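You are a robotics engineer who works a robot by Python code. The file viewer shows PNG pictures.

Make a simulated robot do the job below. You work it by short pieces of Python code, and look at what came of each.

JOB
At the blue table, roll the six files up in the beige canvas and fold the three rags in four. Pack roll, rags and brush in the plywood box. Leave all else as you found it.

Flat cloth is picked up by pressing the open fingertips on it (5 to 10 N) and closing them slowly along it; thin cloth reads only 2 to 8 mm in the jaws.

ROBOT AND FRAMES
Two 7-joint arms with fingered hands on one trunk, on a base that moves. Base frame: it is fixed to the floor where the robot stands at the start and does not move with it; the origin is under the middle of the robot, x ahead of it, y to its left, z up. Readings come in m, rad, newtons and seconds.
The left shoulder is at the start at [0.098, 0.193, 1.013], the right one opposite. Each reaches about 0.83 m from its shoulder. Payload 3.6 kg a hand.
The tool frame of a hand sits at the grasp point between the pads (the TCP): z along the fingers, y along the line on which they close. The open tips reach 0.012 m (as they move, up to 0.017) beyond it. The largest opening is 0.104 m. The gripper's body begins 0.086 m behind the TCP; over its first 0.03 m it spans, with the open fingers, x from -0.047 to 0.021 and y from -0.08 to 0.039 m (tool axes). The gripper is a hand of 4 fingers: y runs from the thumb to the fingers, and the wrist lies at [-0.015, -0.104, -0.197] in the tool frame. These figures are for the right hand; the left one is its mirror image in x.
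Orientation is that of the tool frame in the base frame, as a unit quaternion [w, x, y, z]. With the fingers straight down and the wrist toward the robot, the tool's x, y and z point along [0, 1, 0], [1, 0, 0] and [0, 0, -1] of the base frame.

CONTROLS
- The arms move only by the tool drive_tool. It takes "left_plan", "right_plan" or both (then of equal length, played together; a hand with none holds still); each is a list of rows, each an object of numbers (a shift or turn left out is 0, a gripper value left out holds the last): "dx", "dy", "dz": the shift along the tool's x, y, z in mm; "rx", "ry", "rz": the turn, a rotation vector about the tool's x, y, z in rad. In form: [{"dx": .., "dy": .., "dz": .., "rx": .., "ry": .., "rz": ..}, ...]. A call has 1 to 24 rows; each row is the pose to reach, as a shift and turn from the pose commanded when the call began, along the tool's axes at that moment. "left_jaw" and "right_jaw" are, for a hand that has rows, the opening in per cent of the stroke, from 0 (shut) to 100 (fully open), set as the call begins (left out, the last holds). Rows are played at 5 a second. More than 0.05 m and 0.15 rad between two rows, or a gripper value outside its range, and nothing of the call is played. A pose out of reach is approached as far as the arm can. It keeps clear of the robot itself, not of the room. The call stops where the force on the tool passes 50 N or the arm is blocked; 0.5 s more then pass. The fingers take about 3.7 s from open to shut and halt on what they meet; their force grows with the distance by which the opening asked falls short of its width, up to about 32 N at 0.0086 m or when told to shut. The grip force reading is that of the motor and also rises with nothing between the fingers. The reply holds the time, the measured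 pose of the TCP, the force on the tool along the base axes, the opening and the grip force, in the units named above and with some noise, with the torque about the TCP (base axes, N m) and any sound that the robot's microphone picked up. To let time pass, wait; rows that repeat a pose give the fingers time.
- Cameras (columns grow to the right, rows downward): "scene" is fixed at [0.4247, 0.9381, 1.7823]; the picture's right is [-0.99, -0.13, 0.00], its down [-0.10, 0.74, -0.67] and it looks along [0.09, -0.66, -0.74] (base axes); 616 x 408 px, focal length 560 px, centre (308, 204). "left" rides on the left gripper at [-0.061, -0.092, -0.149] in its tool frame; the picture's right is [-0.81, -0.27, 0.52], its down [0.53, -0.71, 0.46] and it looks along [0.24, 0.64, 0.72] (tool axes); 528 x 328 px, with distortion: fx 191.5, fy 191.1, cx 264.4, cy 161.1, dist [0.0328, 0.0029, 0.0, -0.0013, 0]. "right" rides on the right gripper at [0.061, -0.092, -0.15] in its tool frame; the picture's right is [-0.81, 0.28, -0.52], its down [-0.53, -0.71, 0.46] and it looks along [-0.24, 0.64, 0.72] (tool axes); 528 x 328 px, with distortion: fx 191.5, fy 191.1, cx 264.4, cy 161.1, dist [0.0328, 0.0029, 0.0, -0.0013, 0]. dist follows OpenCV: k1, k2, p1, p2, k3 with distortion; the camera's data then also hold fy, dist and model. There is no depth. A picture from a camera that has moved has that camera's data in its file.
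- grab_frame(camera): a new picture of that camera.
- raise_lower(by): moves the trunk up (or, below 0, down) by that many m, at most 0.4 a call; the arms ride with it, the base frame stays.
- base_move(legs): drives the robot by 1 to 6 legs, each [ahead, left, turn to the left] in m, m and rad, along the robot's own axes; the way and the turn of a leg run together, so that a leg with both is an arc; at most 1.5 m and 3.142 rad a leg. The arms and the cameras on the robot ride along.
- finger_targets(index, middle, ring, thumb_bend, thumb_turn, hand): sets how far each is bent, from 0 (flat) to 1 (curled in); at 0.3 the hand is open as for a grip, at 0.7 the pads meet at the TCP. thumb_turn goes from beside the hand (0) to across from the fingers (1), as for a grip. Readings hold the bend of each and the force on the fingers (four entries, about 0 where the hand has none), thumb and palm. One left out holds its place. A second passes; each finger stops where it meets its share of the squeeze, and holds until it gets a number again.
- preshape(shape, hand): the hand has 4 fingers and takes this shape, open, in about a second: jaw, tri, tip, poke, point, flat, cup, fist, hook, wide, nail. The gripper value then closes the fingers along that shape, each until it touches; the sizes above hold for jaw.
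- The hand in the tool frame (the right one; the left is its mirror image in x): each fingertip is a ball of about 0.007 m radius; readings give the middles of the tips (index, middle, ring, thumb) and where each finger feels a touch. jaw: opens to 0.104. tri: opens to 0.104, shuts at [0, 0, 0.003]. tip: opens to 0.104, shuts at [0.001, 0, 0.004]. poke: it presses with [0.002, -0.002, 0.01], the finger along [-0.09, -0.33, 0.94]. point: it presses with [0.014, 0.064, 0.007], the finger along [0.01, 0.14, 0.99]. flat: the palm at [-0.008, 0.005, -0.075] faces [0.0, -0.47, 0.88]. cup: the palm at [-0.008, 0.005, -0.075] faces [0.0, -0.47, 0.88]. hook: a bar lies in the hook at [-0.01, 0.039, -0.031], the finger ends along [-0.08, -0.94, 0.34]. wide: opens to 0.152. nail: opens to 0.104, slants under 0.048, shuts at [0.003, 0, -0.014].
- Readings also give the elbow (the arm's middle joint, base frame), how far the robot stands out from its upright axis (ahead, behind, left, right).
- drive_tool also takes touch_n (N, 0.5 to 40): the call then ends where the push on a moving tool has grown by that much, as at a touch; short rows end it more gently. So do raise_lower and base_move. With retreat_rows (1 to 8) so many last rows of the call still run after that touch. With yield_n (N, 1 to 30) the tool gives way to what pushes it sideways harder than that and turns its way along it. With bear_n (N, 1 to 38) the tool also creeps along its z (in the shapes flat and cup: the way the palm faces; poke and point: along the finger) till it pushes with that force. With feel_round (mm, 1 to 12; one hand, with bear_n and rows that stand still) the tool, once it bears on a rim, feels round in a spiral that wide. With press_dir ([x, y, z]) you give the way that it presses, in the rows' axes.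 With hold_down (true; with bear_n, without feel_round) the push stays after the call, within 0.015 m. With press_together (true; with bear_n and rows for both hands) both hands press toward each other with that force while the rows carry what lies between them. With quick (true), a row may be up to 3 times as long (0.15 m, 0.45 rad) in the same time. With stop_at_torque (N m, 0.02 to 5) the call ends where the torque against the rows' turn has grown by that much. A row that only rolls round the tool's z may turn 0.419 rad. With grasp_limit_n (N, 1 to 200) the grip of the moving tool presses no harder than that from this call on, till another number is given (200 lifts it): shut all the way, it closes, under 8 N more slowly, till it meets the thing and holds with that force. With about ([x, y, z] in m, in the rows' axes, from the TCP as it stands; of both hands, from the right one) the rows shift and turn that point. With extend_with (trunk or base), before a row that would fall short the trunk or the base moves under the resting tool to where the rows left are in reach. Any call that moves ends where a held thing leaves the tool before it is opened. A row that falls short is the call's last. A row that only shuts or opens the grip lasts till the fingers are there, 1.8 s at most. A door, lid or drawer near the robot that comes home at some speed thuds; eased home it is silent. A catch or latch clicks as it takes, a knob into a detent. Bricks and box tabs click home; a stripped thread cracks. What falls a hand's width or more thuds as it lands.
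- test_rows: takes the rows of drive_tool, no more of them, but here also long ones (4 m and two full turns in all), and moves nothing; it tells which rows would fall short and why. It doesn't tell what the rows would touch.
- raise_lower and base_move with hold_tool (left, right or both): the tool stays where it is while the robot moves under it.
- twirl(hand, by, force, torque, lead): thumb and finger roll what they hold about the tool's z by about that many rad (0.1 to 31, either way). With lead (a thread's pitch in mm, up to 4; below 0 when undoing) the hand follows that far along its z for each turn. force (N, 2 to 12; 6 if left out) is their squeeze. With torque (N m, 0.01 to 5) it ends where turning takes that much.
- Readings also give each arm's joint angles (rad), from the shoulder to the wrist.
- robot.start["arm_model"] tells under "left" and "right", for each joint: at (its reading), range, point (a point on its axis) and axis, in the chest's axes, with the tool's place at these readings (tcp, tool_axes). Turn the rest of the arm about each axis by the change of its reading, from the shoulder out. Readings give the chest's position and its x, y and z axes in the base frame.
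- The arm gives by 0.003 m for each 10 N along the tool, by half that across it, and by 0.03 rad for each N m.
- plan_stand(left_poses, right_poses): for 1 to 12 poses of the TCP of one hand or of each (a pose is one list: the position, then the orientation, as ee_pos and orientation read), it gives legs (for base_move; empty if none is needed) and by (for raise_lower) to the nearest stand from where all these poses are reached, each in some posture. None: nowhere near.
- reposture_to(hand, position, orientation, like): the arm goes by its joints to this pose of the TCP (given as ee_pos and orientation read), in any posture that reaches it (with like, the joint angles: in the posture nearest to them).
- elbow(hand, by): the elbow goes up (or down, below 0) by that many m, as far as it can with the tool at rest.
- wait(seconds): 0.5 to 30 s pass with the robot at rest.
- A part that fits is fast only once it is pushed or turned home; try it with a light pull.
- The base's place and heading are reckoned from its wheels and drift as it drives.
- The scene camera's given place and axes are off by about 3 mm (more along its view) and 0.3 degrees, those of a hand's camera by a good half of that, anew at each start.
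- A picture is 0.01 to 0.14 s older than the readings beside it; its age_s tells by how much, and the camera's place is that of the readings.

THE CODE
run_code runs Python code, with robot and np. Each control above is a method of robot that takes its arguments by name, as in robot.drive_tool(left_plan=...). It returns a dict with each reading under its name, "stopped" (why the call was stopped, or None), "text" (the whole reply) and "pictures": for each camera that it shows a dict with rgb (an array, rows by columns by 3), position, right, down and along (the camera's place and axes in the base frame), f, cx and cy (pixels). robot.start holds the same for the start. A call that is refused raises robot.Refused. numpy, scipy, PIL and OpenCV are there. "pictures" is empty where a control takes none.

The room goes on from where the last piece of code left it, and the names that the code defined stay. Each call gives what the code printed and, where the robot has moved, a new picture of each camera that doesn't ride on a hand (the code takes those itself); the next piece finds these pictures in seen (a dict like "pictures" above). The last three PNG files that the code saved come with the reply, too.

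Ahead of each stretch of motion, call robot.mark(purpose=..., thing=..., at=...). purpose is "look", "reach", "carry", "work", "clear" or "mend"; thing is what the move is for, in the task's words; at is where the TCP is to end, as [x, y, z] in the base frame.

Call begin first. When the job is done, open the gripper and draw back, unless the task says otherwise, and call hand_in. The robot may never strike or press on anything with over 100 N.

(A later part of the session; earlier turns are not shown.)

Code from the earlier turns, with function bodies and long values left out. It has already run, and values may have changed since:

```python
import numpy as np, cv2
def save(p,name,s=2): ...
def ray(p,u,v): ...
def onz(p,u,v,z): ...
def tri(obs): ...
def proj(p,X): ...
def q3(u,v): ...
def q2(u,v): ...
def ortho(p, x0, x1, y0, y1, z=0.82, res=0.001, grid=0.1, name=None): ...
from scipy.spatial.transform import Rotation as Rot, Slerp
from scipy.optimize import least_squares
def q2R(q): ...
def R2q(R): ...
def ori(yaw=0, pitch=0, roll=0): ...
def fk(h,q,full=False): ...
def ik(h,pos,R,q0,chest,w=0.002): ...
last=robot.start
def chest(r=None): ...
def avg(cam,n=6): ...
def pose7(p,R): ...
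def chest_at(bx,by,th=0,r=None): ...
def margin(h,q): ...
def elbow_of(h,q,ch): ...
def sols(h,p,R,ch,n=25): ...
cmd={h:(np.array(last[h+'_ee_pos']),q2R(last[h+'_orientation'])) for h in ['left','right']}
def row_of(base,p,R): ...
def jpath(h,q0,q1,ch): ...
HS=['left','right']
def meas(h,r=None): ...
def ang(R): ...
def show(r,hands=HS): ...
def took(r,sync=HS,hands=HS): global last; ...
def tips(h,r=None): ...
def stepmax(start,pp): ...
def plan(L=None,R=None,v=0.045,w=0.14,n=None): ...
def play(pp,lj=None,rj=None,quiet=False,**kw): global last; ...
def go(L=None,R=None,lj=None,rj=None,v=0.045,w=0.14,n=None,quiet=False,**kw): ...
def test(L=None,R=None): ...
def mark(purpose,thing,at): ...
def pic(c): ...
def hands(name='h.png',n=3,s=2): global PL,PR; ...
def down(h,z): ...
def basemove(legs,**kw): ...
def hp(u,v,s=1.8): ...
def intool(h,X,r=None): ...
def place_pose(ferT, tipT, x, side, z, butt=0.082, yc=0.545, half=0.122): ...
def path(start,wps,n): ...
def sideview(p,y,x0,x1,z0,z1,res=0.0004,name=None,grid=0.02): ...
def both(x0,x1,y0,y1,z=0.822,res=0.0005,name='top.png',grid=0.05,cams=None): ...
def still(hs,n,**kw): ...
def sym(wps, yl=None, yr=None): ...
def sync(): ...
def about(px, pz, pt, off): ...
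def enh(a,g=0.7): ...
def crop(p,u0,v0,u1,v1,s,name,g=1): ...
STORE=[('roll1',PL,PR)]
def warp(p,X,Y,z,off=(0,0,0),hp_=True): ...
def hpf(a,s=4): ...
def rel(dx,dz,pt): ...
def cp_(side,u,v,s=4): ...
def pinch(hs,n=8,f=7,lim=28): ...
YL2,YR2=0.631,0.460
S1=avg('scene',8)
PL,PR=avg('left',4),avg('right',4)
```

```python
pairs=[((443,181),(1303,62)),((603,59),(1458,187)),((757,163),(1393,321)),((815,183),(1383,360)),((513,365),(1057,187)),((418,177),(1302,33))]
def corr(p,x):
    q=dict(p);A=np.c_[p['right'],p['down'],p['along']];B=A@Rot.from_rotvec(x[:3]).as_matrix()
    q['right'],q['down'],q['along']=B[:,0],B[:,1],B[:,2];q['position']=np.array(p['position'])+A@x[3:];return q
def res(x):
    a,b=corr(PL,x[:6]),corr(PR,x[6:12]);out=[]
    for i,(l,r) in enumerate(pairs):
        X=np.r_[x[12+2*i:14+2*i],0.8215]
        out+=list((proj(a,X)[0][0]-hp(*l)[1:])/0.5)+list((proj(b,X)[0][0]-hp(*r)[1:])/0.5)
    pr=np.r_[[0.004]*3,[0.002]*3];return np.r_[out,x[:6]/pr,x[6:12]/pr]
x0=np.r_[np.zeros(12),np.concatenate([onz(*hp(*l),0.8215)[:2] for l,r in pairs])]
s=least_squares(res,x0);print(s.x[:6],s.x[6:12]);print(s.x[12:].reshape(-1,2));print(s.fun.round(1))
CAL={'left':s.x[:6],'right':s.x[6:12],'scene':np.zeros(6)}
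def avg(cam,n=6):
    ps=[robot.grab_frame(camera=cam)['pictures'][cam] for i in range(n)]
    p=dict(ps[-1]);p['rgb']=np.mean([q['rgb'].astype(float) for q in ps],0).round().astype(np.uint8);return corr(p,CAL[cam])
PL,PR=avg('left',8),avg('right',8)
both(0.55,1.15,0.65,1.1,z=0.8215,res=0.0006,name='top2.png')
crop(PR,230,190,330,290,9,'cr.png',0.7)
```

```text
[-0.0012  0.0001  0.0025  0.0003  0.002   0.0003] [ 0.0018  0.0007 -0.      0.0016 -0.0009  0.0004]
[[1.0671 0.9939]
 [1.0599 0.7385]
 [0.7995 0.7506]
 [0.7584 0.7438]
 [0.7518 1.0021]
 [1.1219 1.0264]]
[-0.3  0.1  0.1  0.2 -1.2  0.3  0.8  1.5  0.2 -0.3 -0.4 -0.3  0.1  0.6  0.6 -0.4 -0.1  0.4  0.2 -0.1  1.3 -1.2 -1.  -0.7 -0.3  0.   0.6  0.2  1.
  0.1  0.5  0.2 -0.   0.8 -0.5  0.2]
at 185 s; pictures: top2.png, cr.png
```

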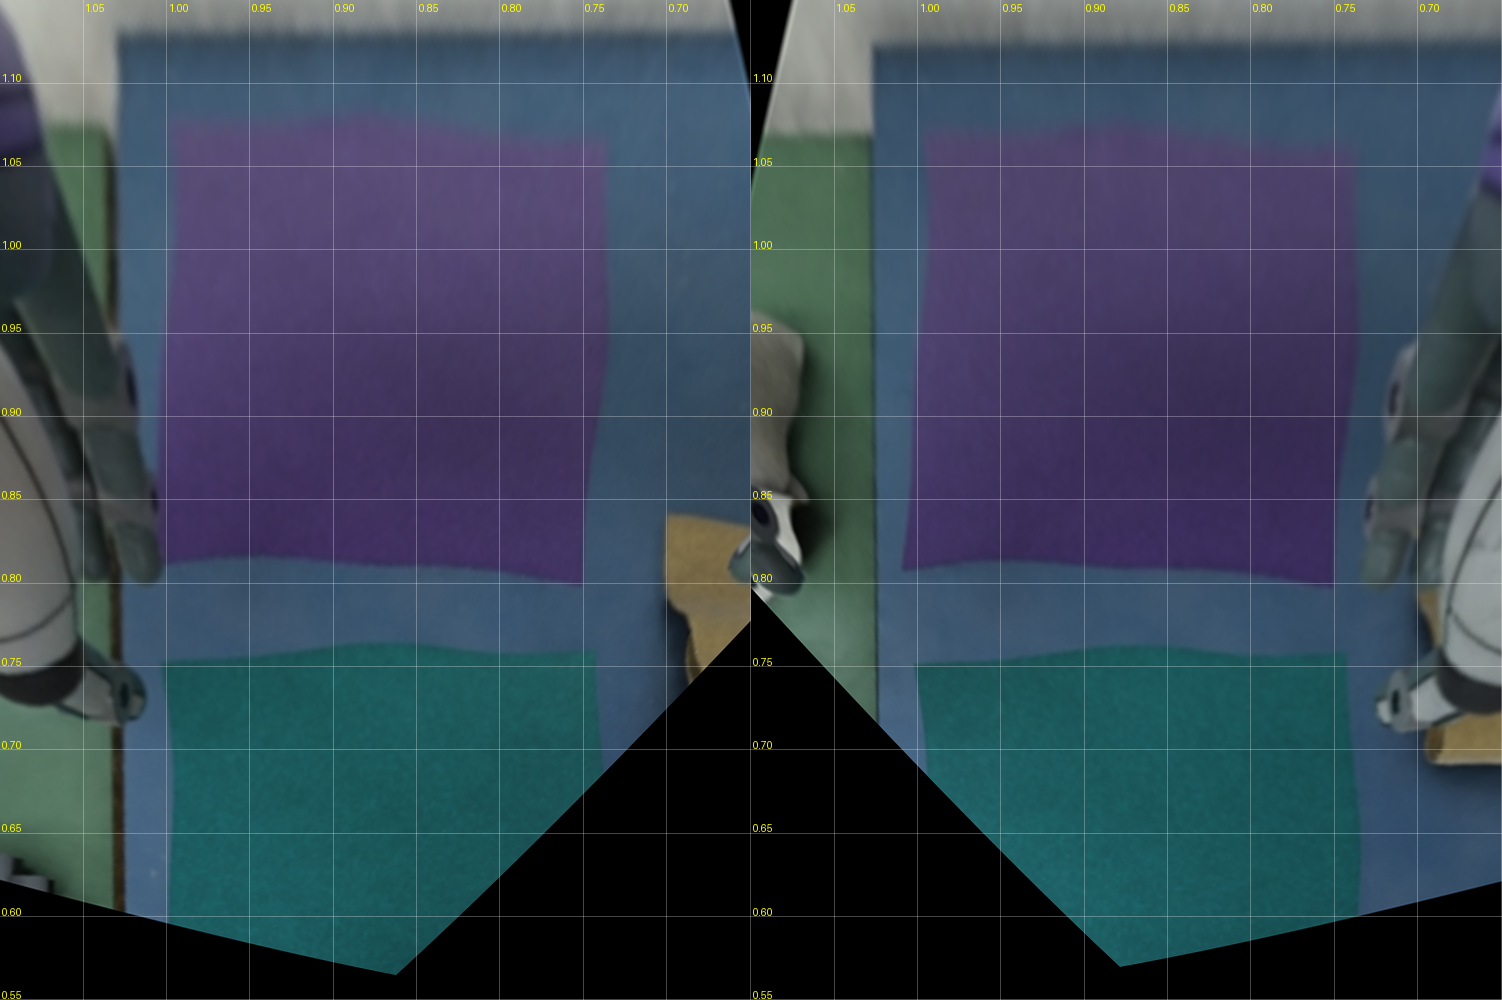

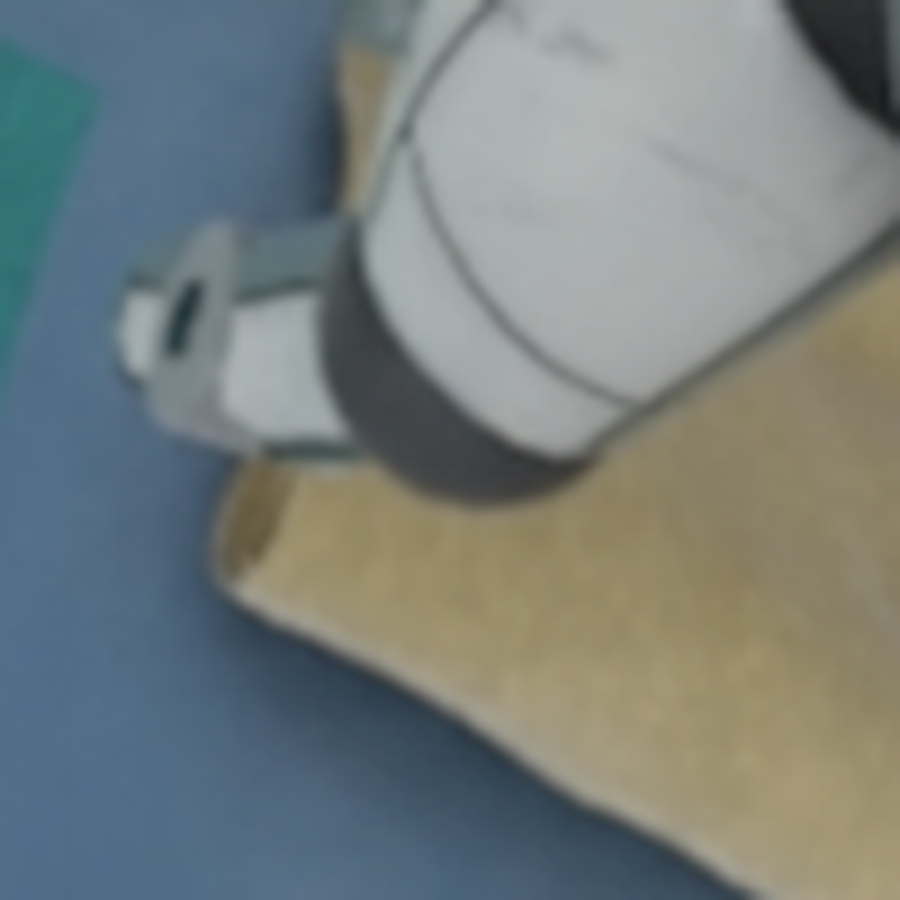

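```python
sync()
gl=np.array([0.7275,0.967,0.8342]);gr=np.array([0.7315,0.778,0.8342])
mark('reach','teal rag',gr)
go(L=[(gl+[0,0,0.03],ori(0)),(gl,ori(0))],R=[(gr+[0,0,0.03],ori(0)),(gr,ori(0))],v=0.03,quiet=True)
pinch(HS,n=5)
hands('hands.png',s=1.8)
```

```text
t 188.5 stopped: stopped in row 1 (left hand): the held thing left the tool; the commanded pose is now the measured one
  left [0.7284 0.9662 0.8319] ypr [-0.2  0.4 -0.1] F [-0.6, 0.0, 5.6] w 0.0115 gf 0.0 ff [0.1, 0.0, 0.0, 0.0, 2.3, 0.0] q [ 1.49  0.55 -1.06  1.7   0.54 -1.39  0.96]
  right [0.7323 0.7783 0.8327] ypr [0.3 0.1 0.1] F [0.3, 0.5, 0.8] w 0.003 gf 0.1 ff [0.0, 0.0, 0.1, 0.0, 0.0, 0.0] q [ 1.46  0.5  -1.    1.66  0.51 -1.41  0.91]
   left joints allow a turn about the tool's z of: [2.094, -1.92] | right joints allow a turn about the tool's z of: [1.92, -1.92] | stopped in row 1 (left hand): the held thing left the tool; the commanded pose is now the measured one
at 189 s; pictures: scene, hands.png
```

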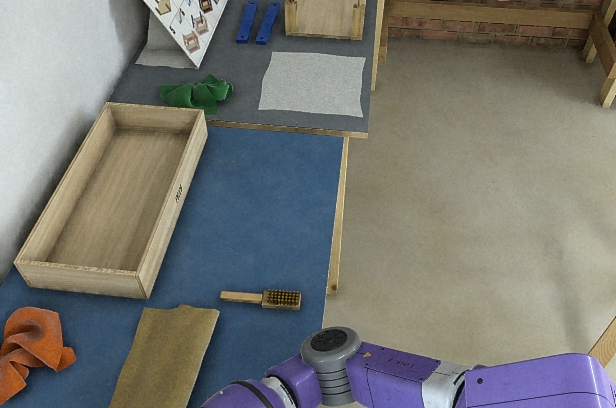

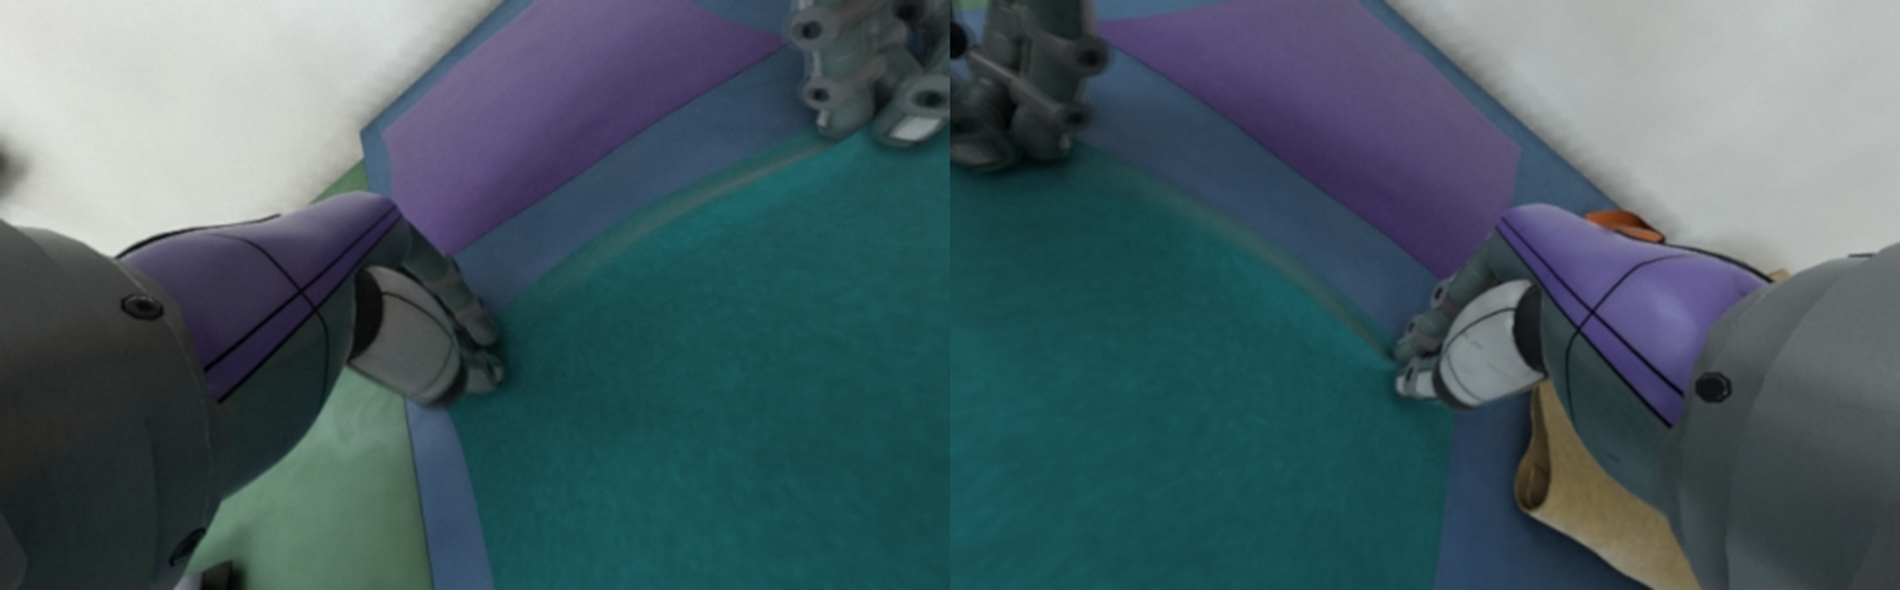

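```python
PL,PR=avg('left',8),avg('right',8)
crop(PL,200,20,528,260,4.5,'cl.png',0.6);crop(PR,0,20,328,260,4.5,'cr.png',0.6)
crop(PR,290,190,390,310,8,'cr2.png',0.7)
```

```text
at 190 s; pictures: cl.png, cr.png, cr2.png
```

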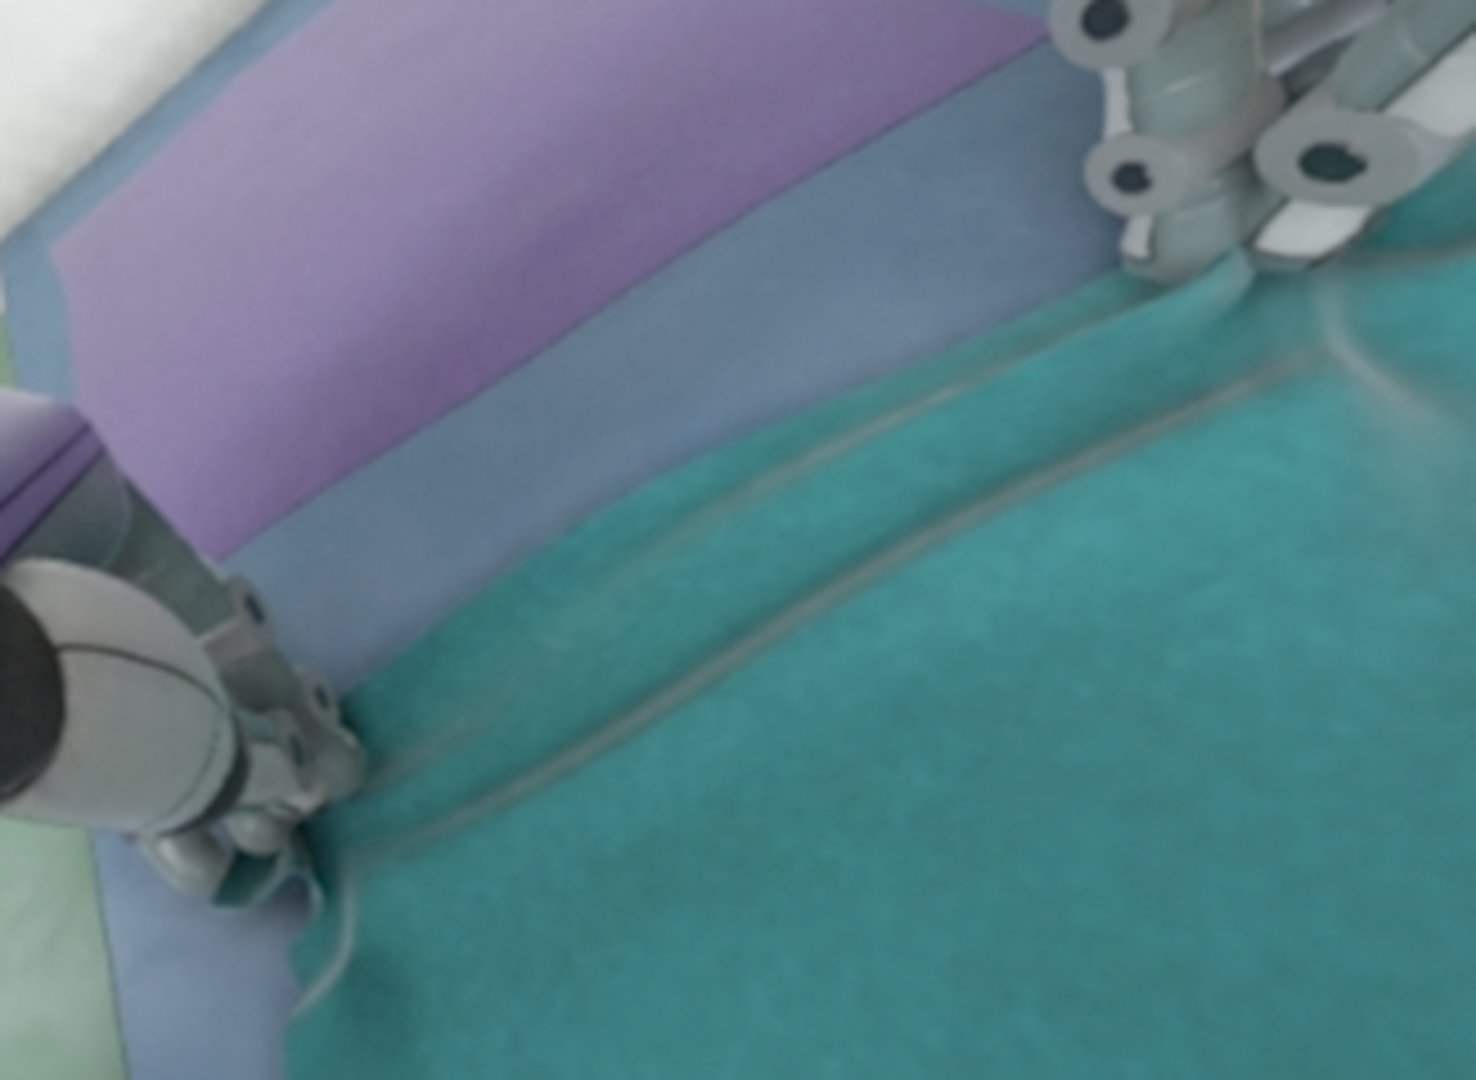

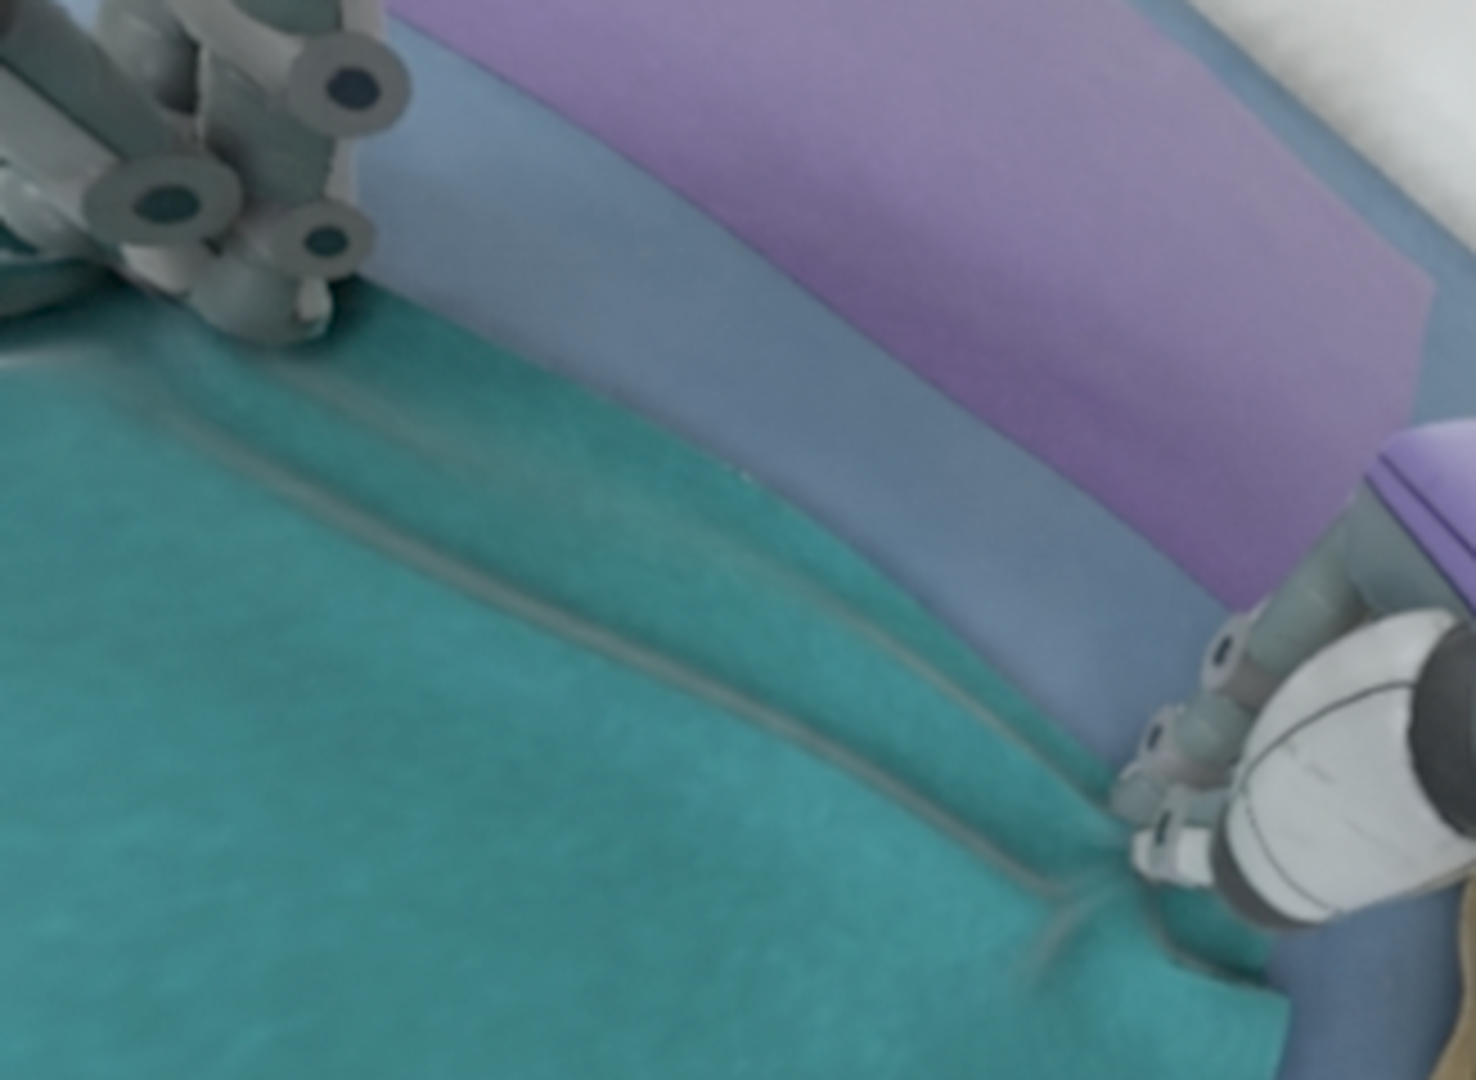

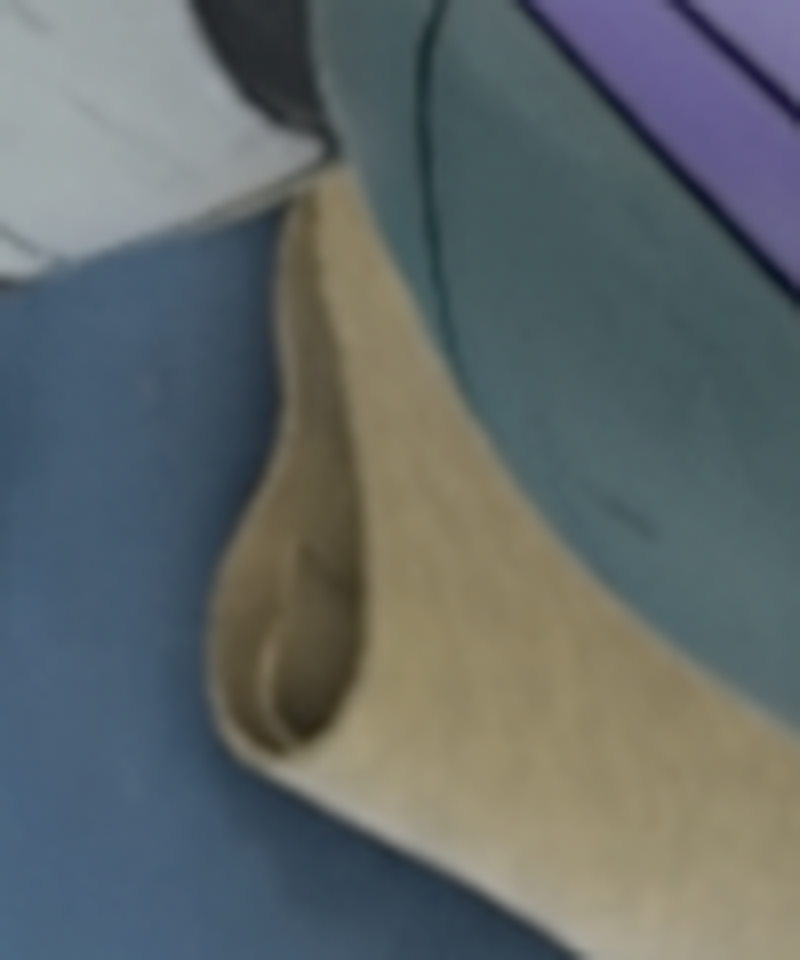

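```python
sync()
mark('work','teal rag',(0.55,0.778,0.84))
go(L=[((0.715,0.966,0.868),ori(0,2))],R=[((0.719,0.779,0.868),ori(0,2))],n=4)
for h in HS: print(last[h+'_fingertips'])
hands('hands.png',s=1.8)
```

```text
t 191.4 stopped: None
  left [0.7138 0.9645 0.8646] ypr [ 0.2  1.7 -0.2] F [0.1, -3.2, 1.2] w 0.0 gf 27.6 ff [0.0, 0.0, 0.0, 0.1, 0.1, 0.0] q [ 1.51  0.57 -1.03  1.81  0.55 -1.48  0.99]
  right [0.7185 0.7807 0.8671] ypr [0.2 1.9 0.4] F [-0.1, 3.6, -0.6] w 0.0 gf 27.7 ff [0.0, 0.0, 0.1, 0.0, 0.1, 0.0] q [ 1.47  0.52 -0.97  1.79  0.51 -1.5   0.94]
   left joints allow a turn about the tool's z of: [2.443, -2.269] | right joints allow a turn about the tool's z of: [2.269, -2.269]
[[-0.0077, 0.0045, 0.0041], [0.01, 0.0003, 0.0028], [0.0282, 0.0002, 0.0003], [0.0001, 0.0048, 0.0012]]
[[0.0063, 0.0026, 0.0038], [-0.0125, 0.0015, 0.0032], [-0.0283, -0.0004, -0.0001], [-0.0019, -0.005, 0.0035]]
at 192 s; pictures: scene, hands.png
```

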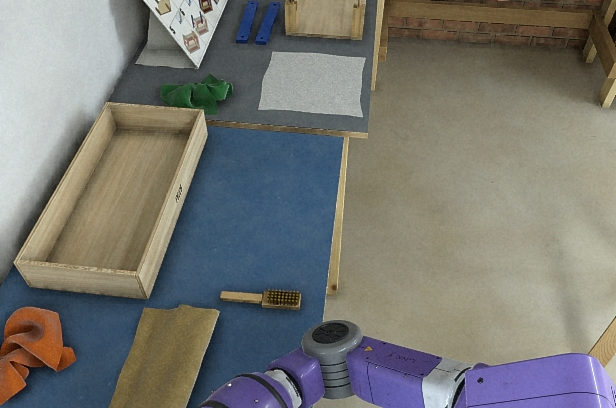

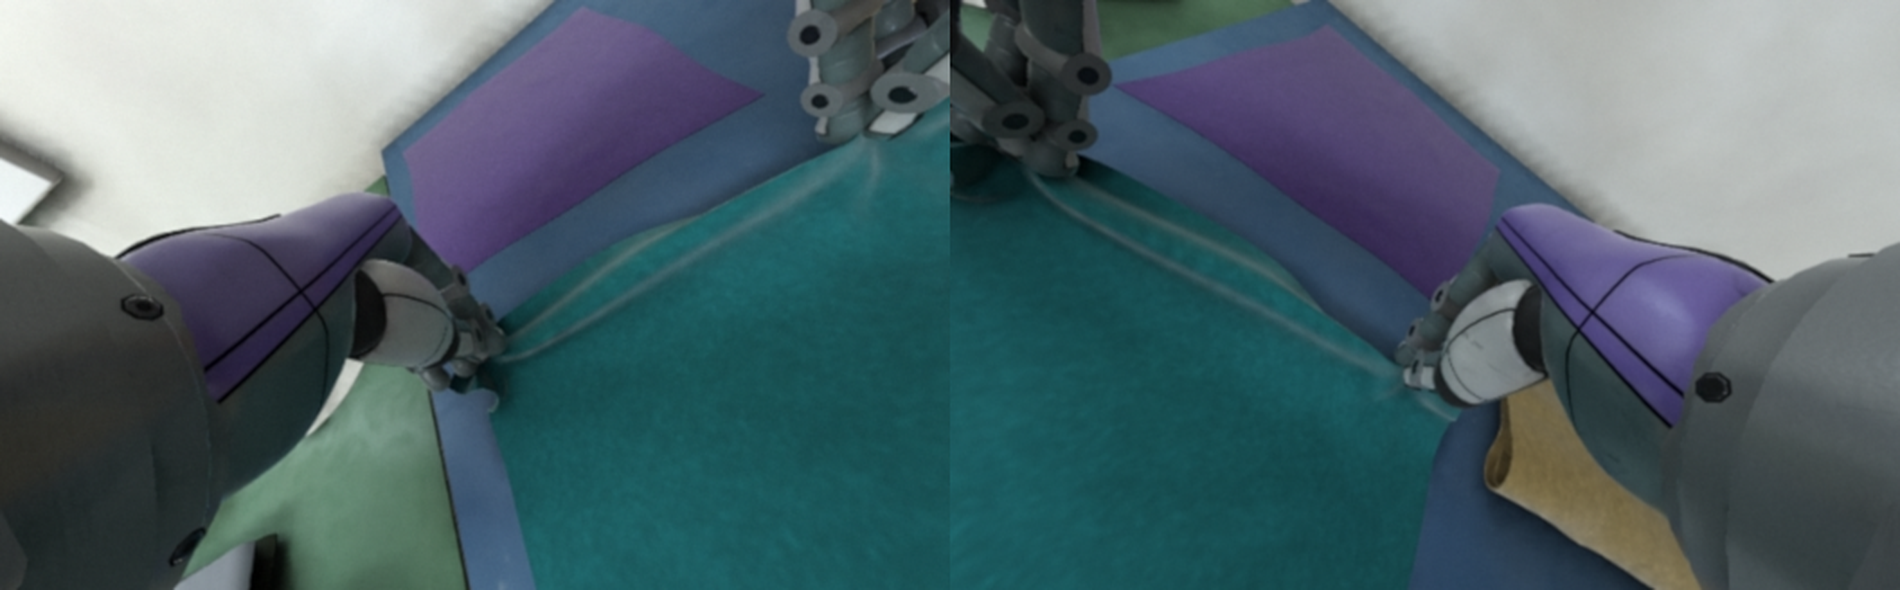

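```python
sync()
def sym2(wps,yl,yr,dl=0,dr=0):
    return dict(L=[((x+dl,yl,z),ori(0,pt)) for x,z,pt in wps],R=[((x+dr,yr,z),ori(0,pt)) for x,z,pt in wps])
go(**sym2([(0.685,0.905,5),(0.635,0.922,10),(0.585,0.90,16)],0.963,0.782,-0.002,0.002),v=0.025)
hands('hands.png',s=1.8)
both(0.42,0.80,0.68,1.06,z=0.8215,res=0.0005,name='top2.png',grid=0.025)
```

```text
t 194.2 stopped: None
  left [0.5826 0.9641 0.9005] ypr [-0.5 16.   0.3] F [-0.1, -3.5, 0.8] w 0.0 gf 27.5 ff [0.0, 0.0, 0.1, 0.0, 0.0, 0.0] q [ 1.37  0.75 -1.14  2.48  0.21 -1.74  1.28]
  right [0.5866 0.7811 0.9003] ypr [-0.1 16.  -0.4] F [0.0, 3.4, -0.3] w 0.0 gf 27.4 ff [0.0, 0.1, 0.0, 0.0, 0.0, 0.1] q [ 1.31  0.69 -1.07  2.45  0.17 -1.77  1.22]
   left joints allow a turn about the tool's z of: [4.712, -0.349] | right joints allow a turn about the tool's z of: [0.175, -4.712]
at 194 s; pictures: scene, hands.png, top2.png
```

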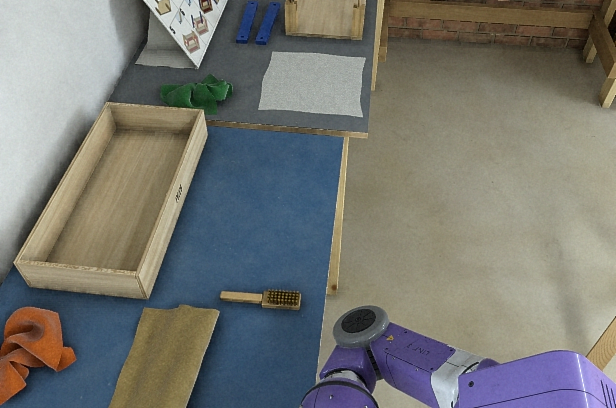

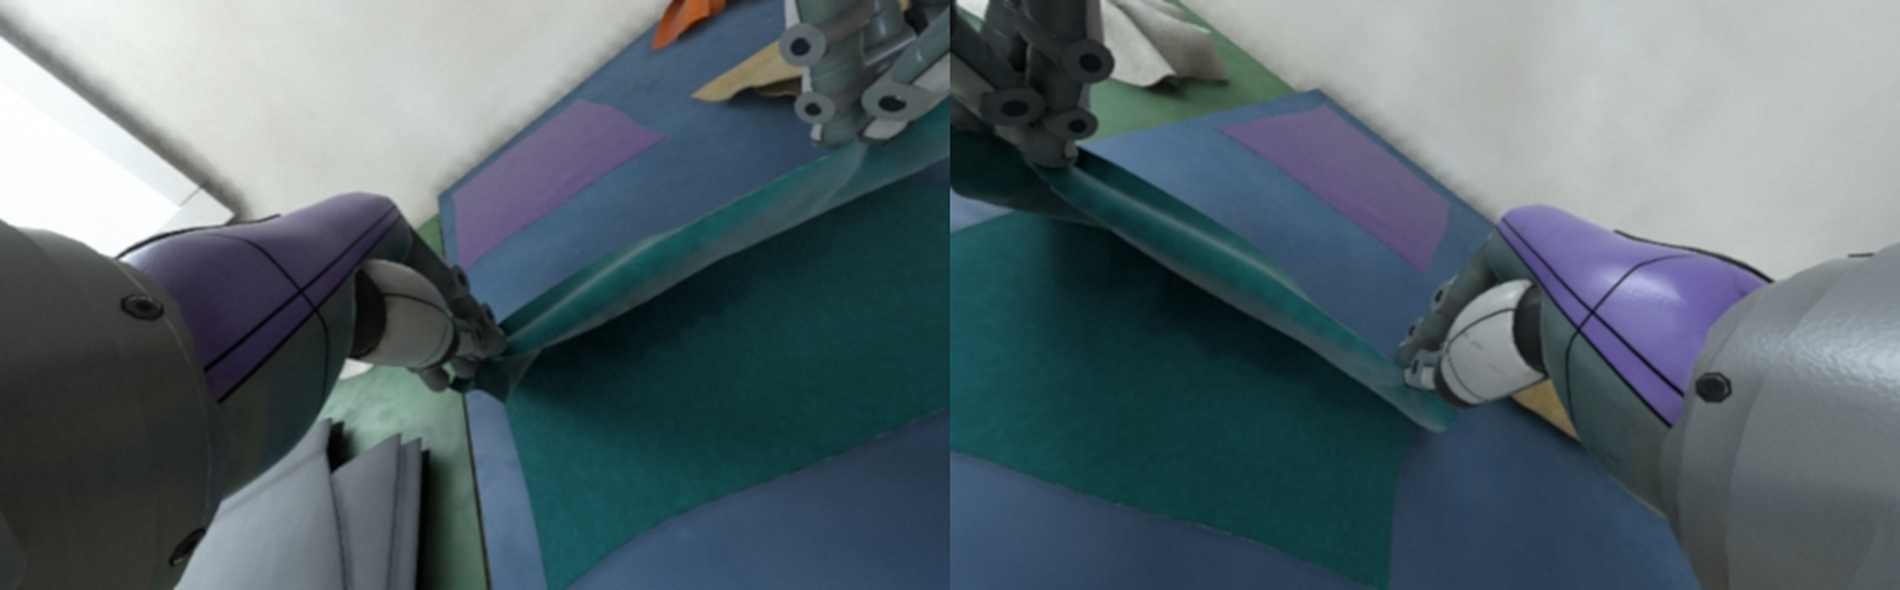

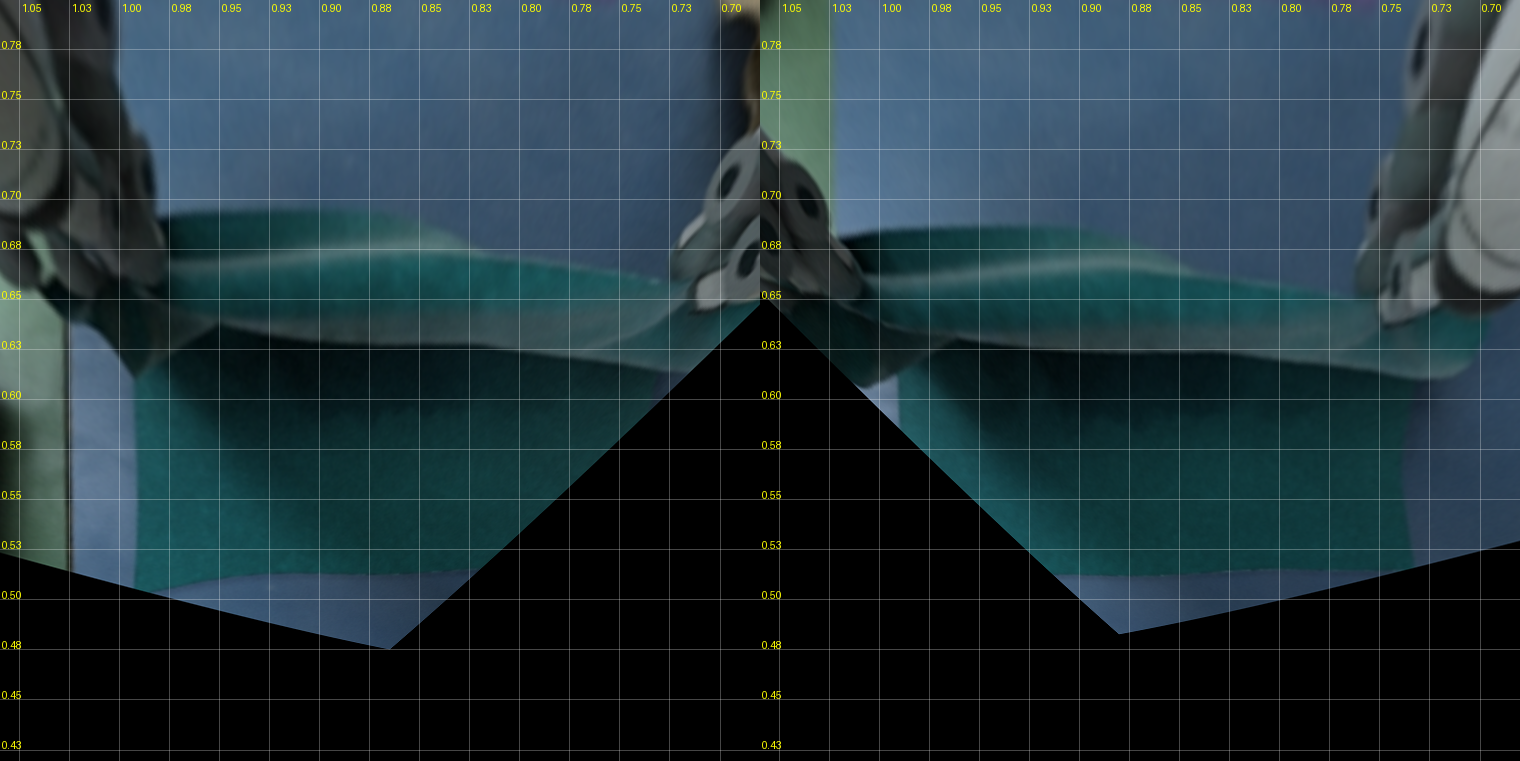

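```python
sync()
yl,yr=0.9535,0.7735
test(**sym2([(0.563,0.868,12),(0.553,0.8375,8),(0.515,0.838,3),(0.52,0.88,0)],yl,yr,-0.003,0.002))
go(**sym2([(0.563,0.868,12),(0.553,0.8375,8)],yl,yr,-0.003,0.002),v=0.015)
hands('hands.png',s=1.8)
both(0.42,0.80,0.68,1.06,z=0.8235,res=0.0005,name='top2.png',grid=0.025)
```

```text
left hand would fall short: row 4, 5 (row 4: joint 4 at its end (1 is at the shoulder); short by 0.018 m and 0.035 rad; the last pose is in reach with the trunk moved by 0.05 m; with extend_with the robot looks for a place from which the rows are in reach) | right hand would fall short: row 4, 5 (row 4: joint 4 at its end (1 is at the shoulder); short by 0.018 m and 0.035 rad; the last pose is in reach with the trunk moved by 0.05 m; with extend_with the robot looks for a place from which the rows are in reach)
t 196.2 stopped: None
  left [0.5515 0.9539 0.8374] ypr [ 0.3  8.3 -0. ] F [0.4, -1.7, 3.0] w 0.0 gf 28.1 ff [0.0, 0.0, 0.1, 0.1, 0.0, 0.1] q [ 1.26  0.72 -1.21  2.43  0.18 -1.73  1.33]
  right [0.5564 0.7738 0.8372] ypr [0.  8.3 0. ] F [0.0, 1.8, -0.1] w 0.0 gf 27.6 ff [0.1, 0.0, 0.1, 0.0, 0.0, 0.0] q [ 1.2   0.75 -1.13  2.43  0.18 -1.69  1.26]
   left joints allow a turn about the tool's z of: [4.712, -0.349] | right joints allow a turn about the tool's z of: [0.349, -4.712]
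at 196 s; pictures: scene, hands.png, top2.png
```

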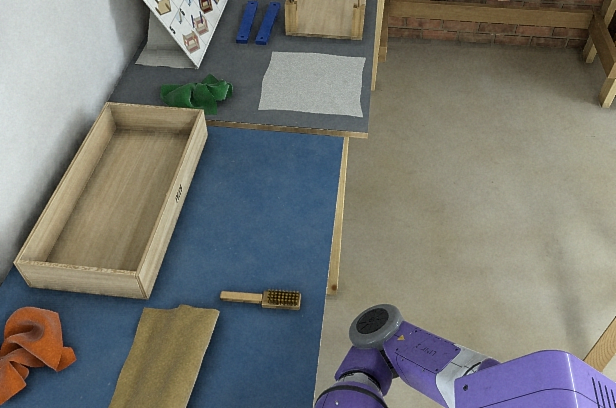

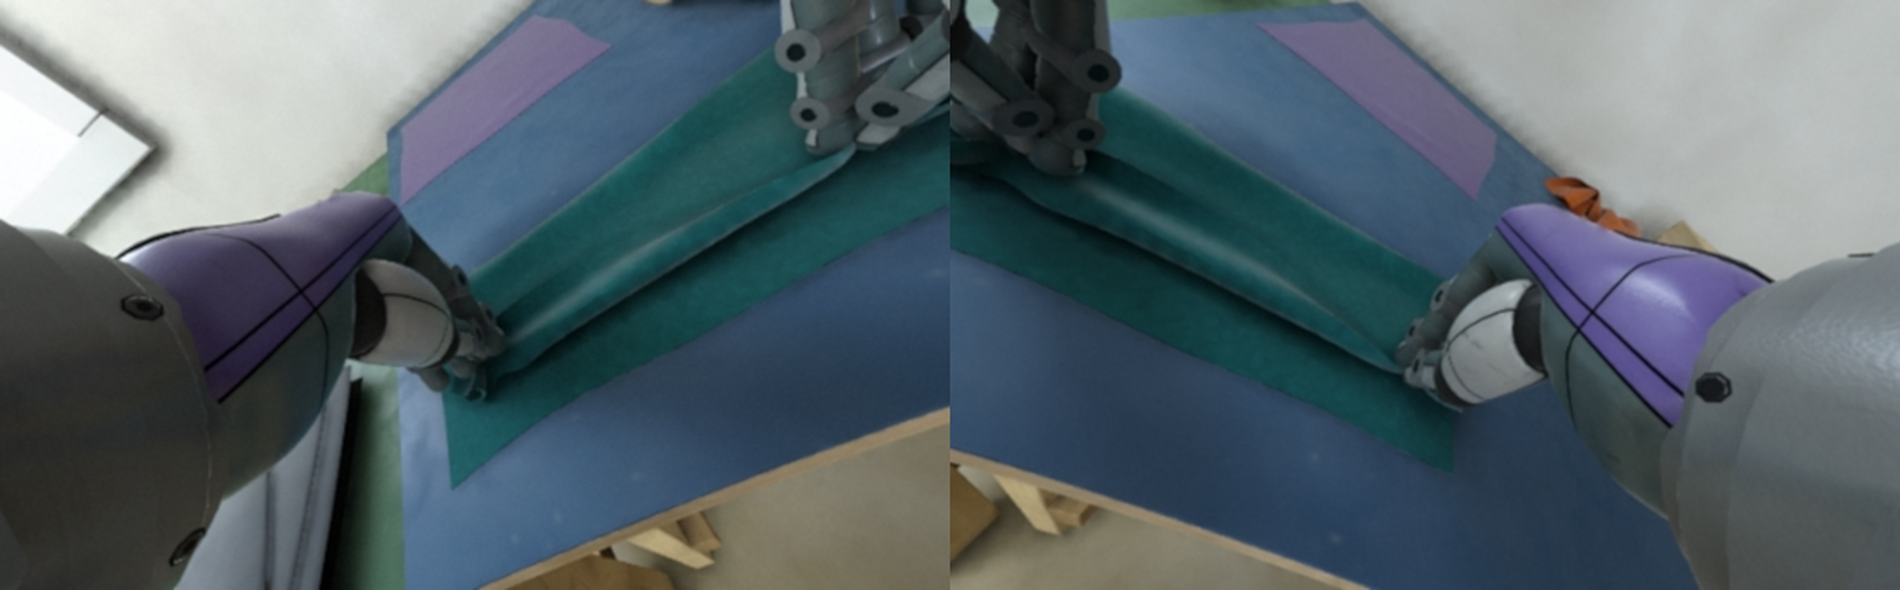

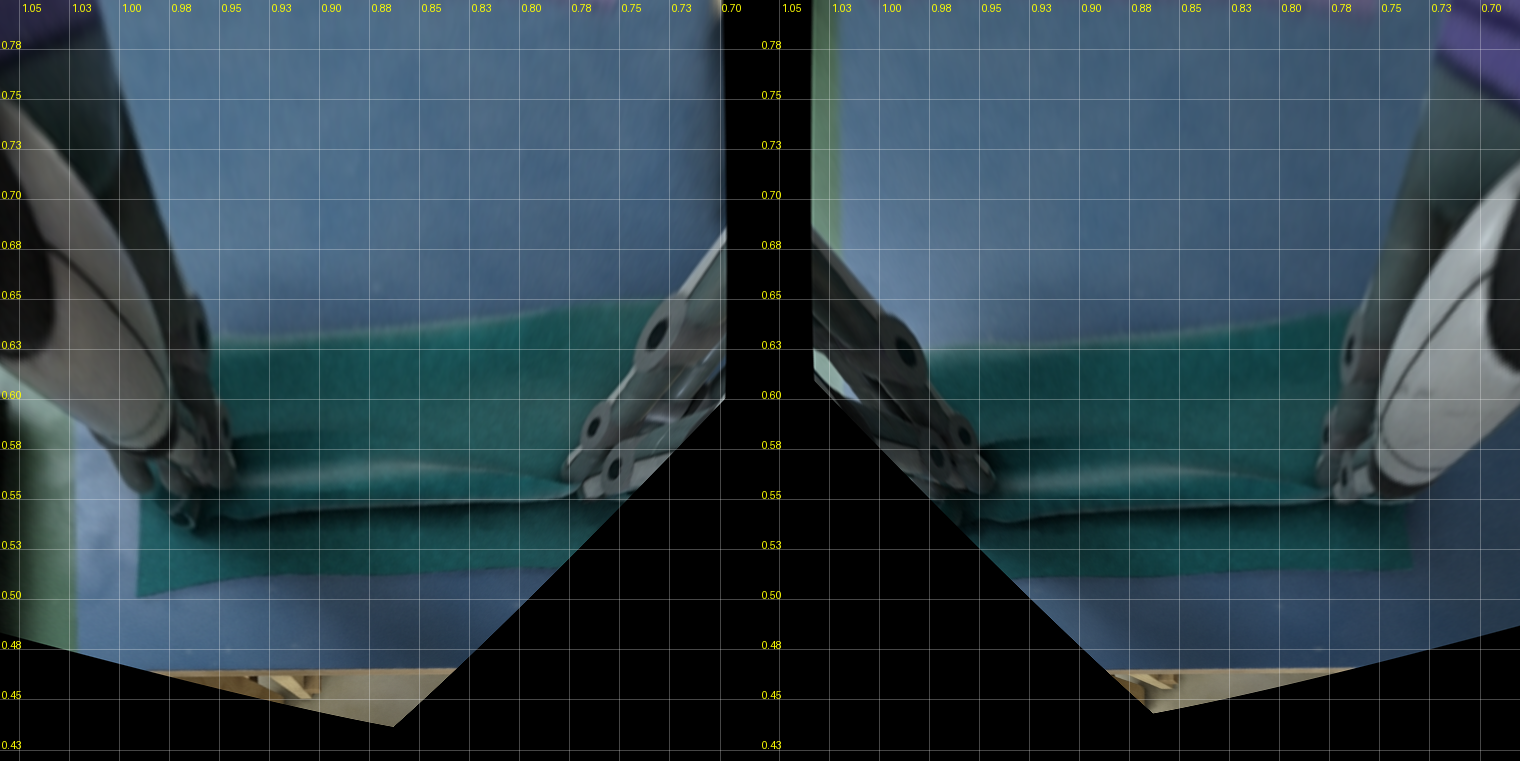

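```python
sync()
go(L=[((0.563,0.9545,0.850),ori(0,10)),((0.577,0.955,0.8395),ori(0,10))],v=0.012,quiet=True)
mark('clear','teal rag',(0.54,0.77,0.89))
pl,pr=cmd['left'][0],cmd['right'][0]
go(L=[(pl+[-0.004,0,0.001],ori(0,8))],R=[(pr+[-0.004,0,0.002],ori(0,7))],lj=20,rj=20,n=4,quiet=True)
W=dict(L=[((0.545,0.955,0.842),ori(0,4)),((0.533,0.957,0.853),ori(0,1)),((0.58,0.96,0.90),ori(0))],R=[((0.535,0.773,0.842),ori(0,4)),((0.533,0.772,0.853),ori(0,1)),((0.58,0.77,0.90),ori(0))])
go(**W,v=0.02)
hands('hands.png',s=1.8)
both(0.42,0.80,0.68,1.06,z=0.8235,res=0.0005,name='top2.png',grid=0.025)
```

```text
t 201.1 stopped: None
  left [0.5799 0.9601 0.8995] ypr [-0.2 -0.4  0.1] F [0.1, -0.2, 0.6] w 0.0204 gf 0.0 ff [0.0, 0.0, 0.0, 0.1, 0.1, 0.1] q [ 1.44  0.67 -1.    2.33  0.6  -1.84  1.22]
  right [0.5797 0.7697 0.8999] ypr [ 0.2 -0.1  0.1] F [0.0, 0.2, -0.5] w 0.0226 gf 0.1 ff [0.0, 0.0, 0.1, 0.0, 0.0, 0.1] q [ 1.39  0.68 -0.94  2.35  0.58 -1.84  1.17]
   left joints allow a turn about the tool's z of: [4.363, -1.396] | right joints allow a turn about the tool's z of: [1.396, -4.189]
at 201 s; pictures: scene, hands.png, top2.png
```

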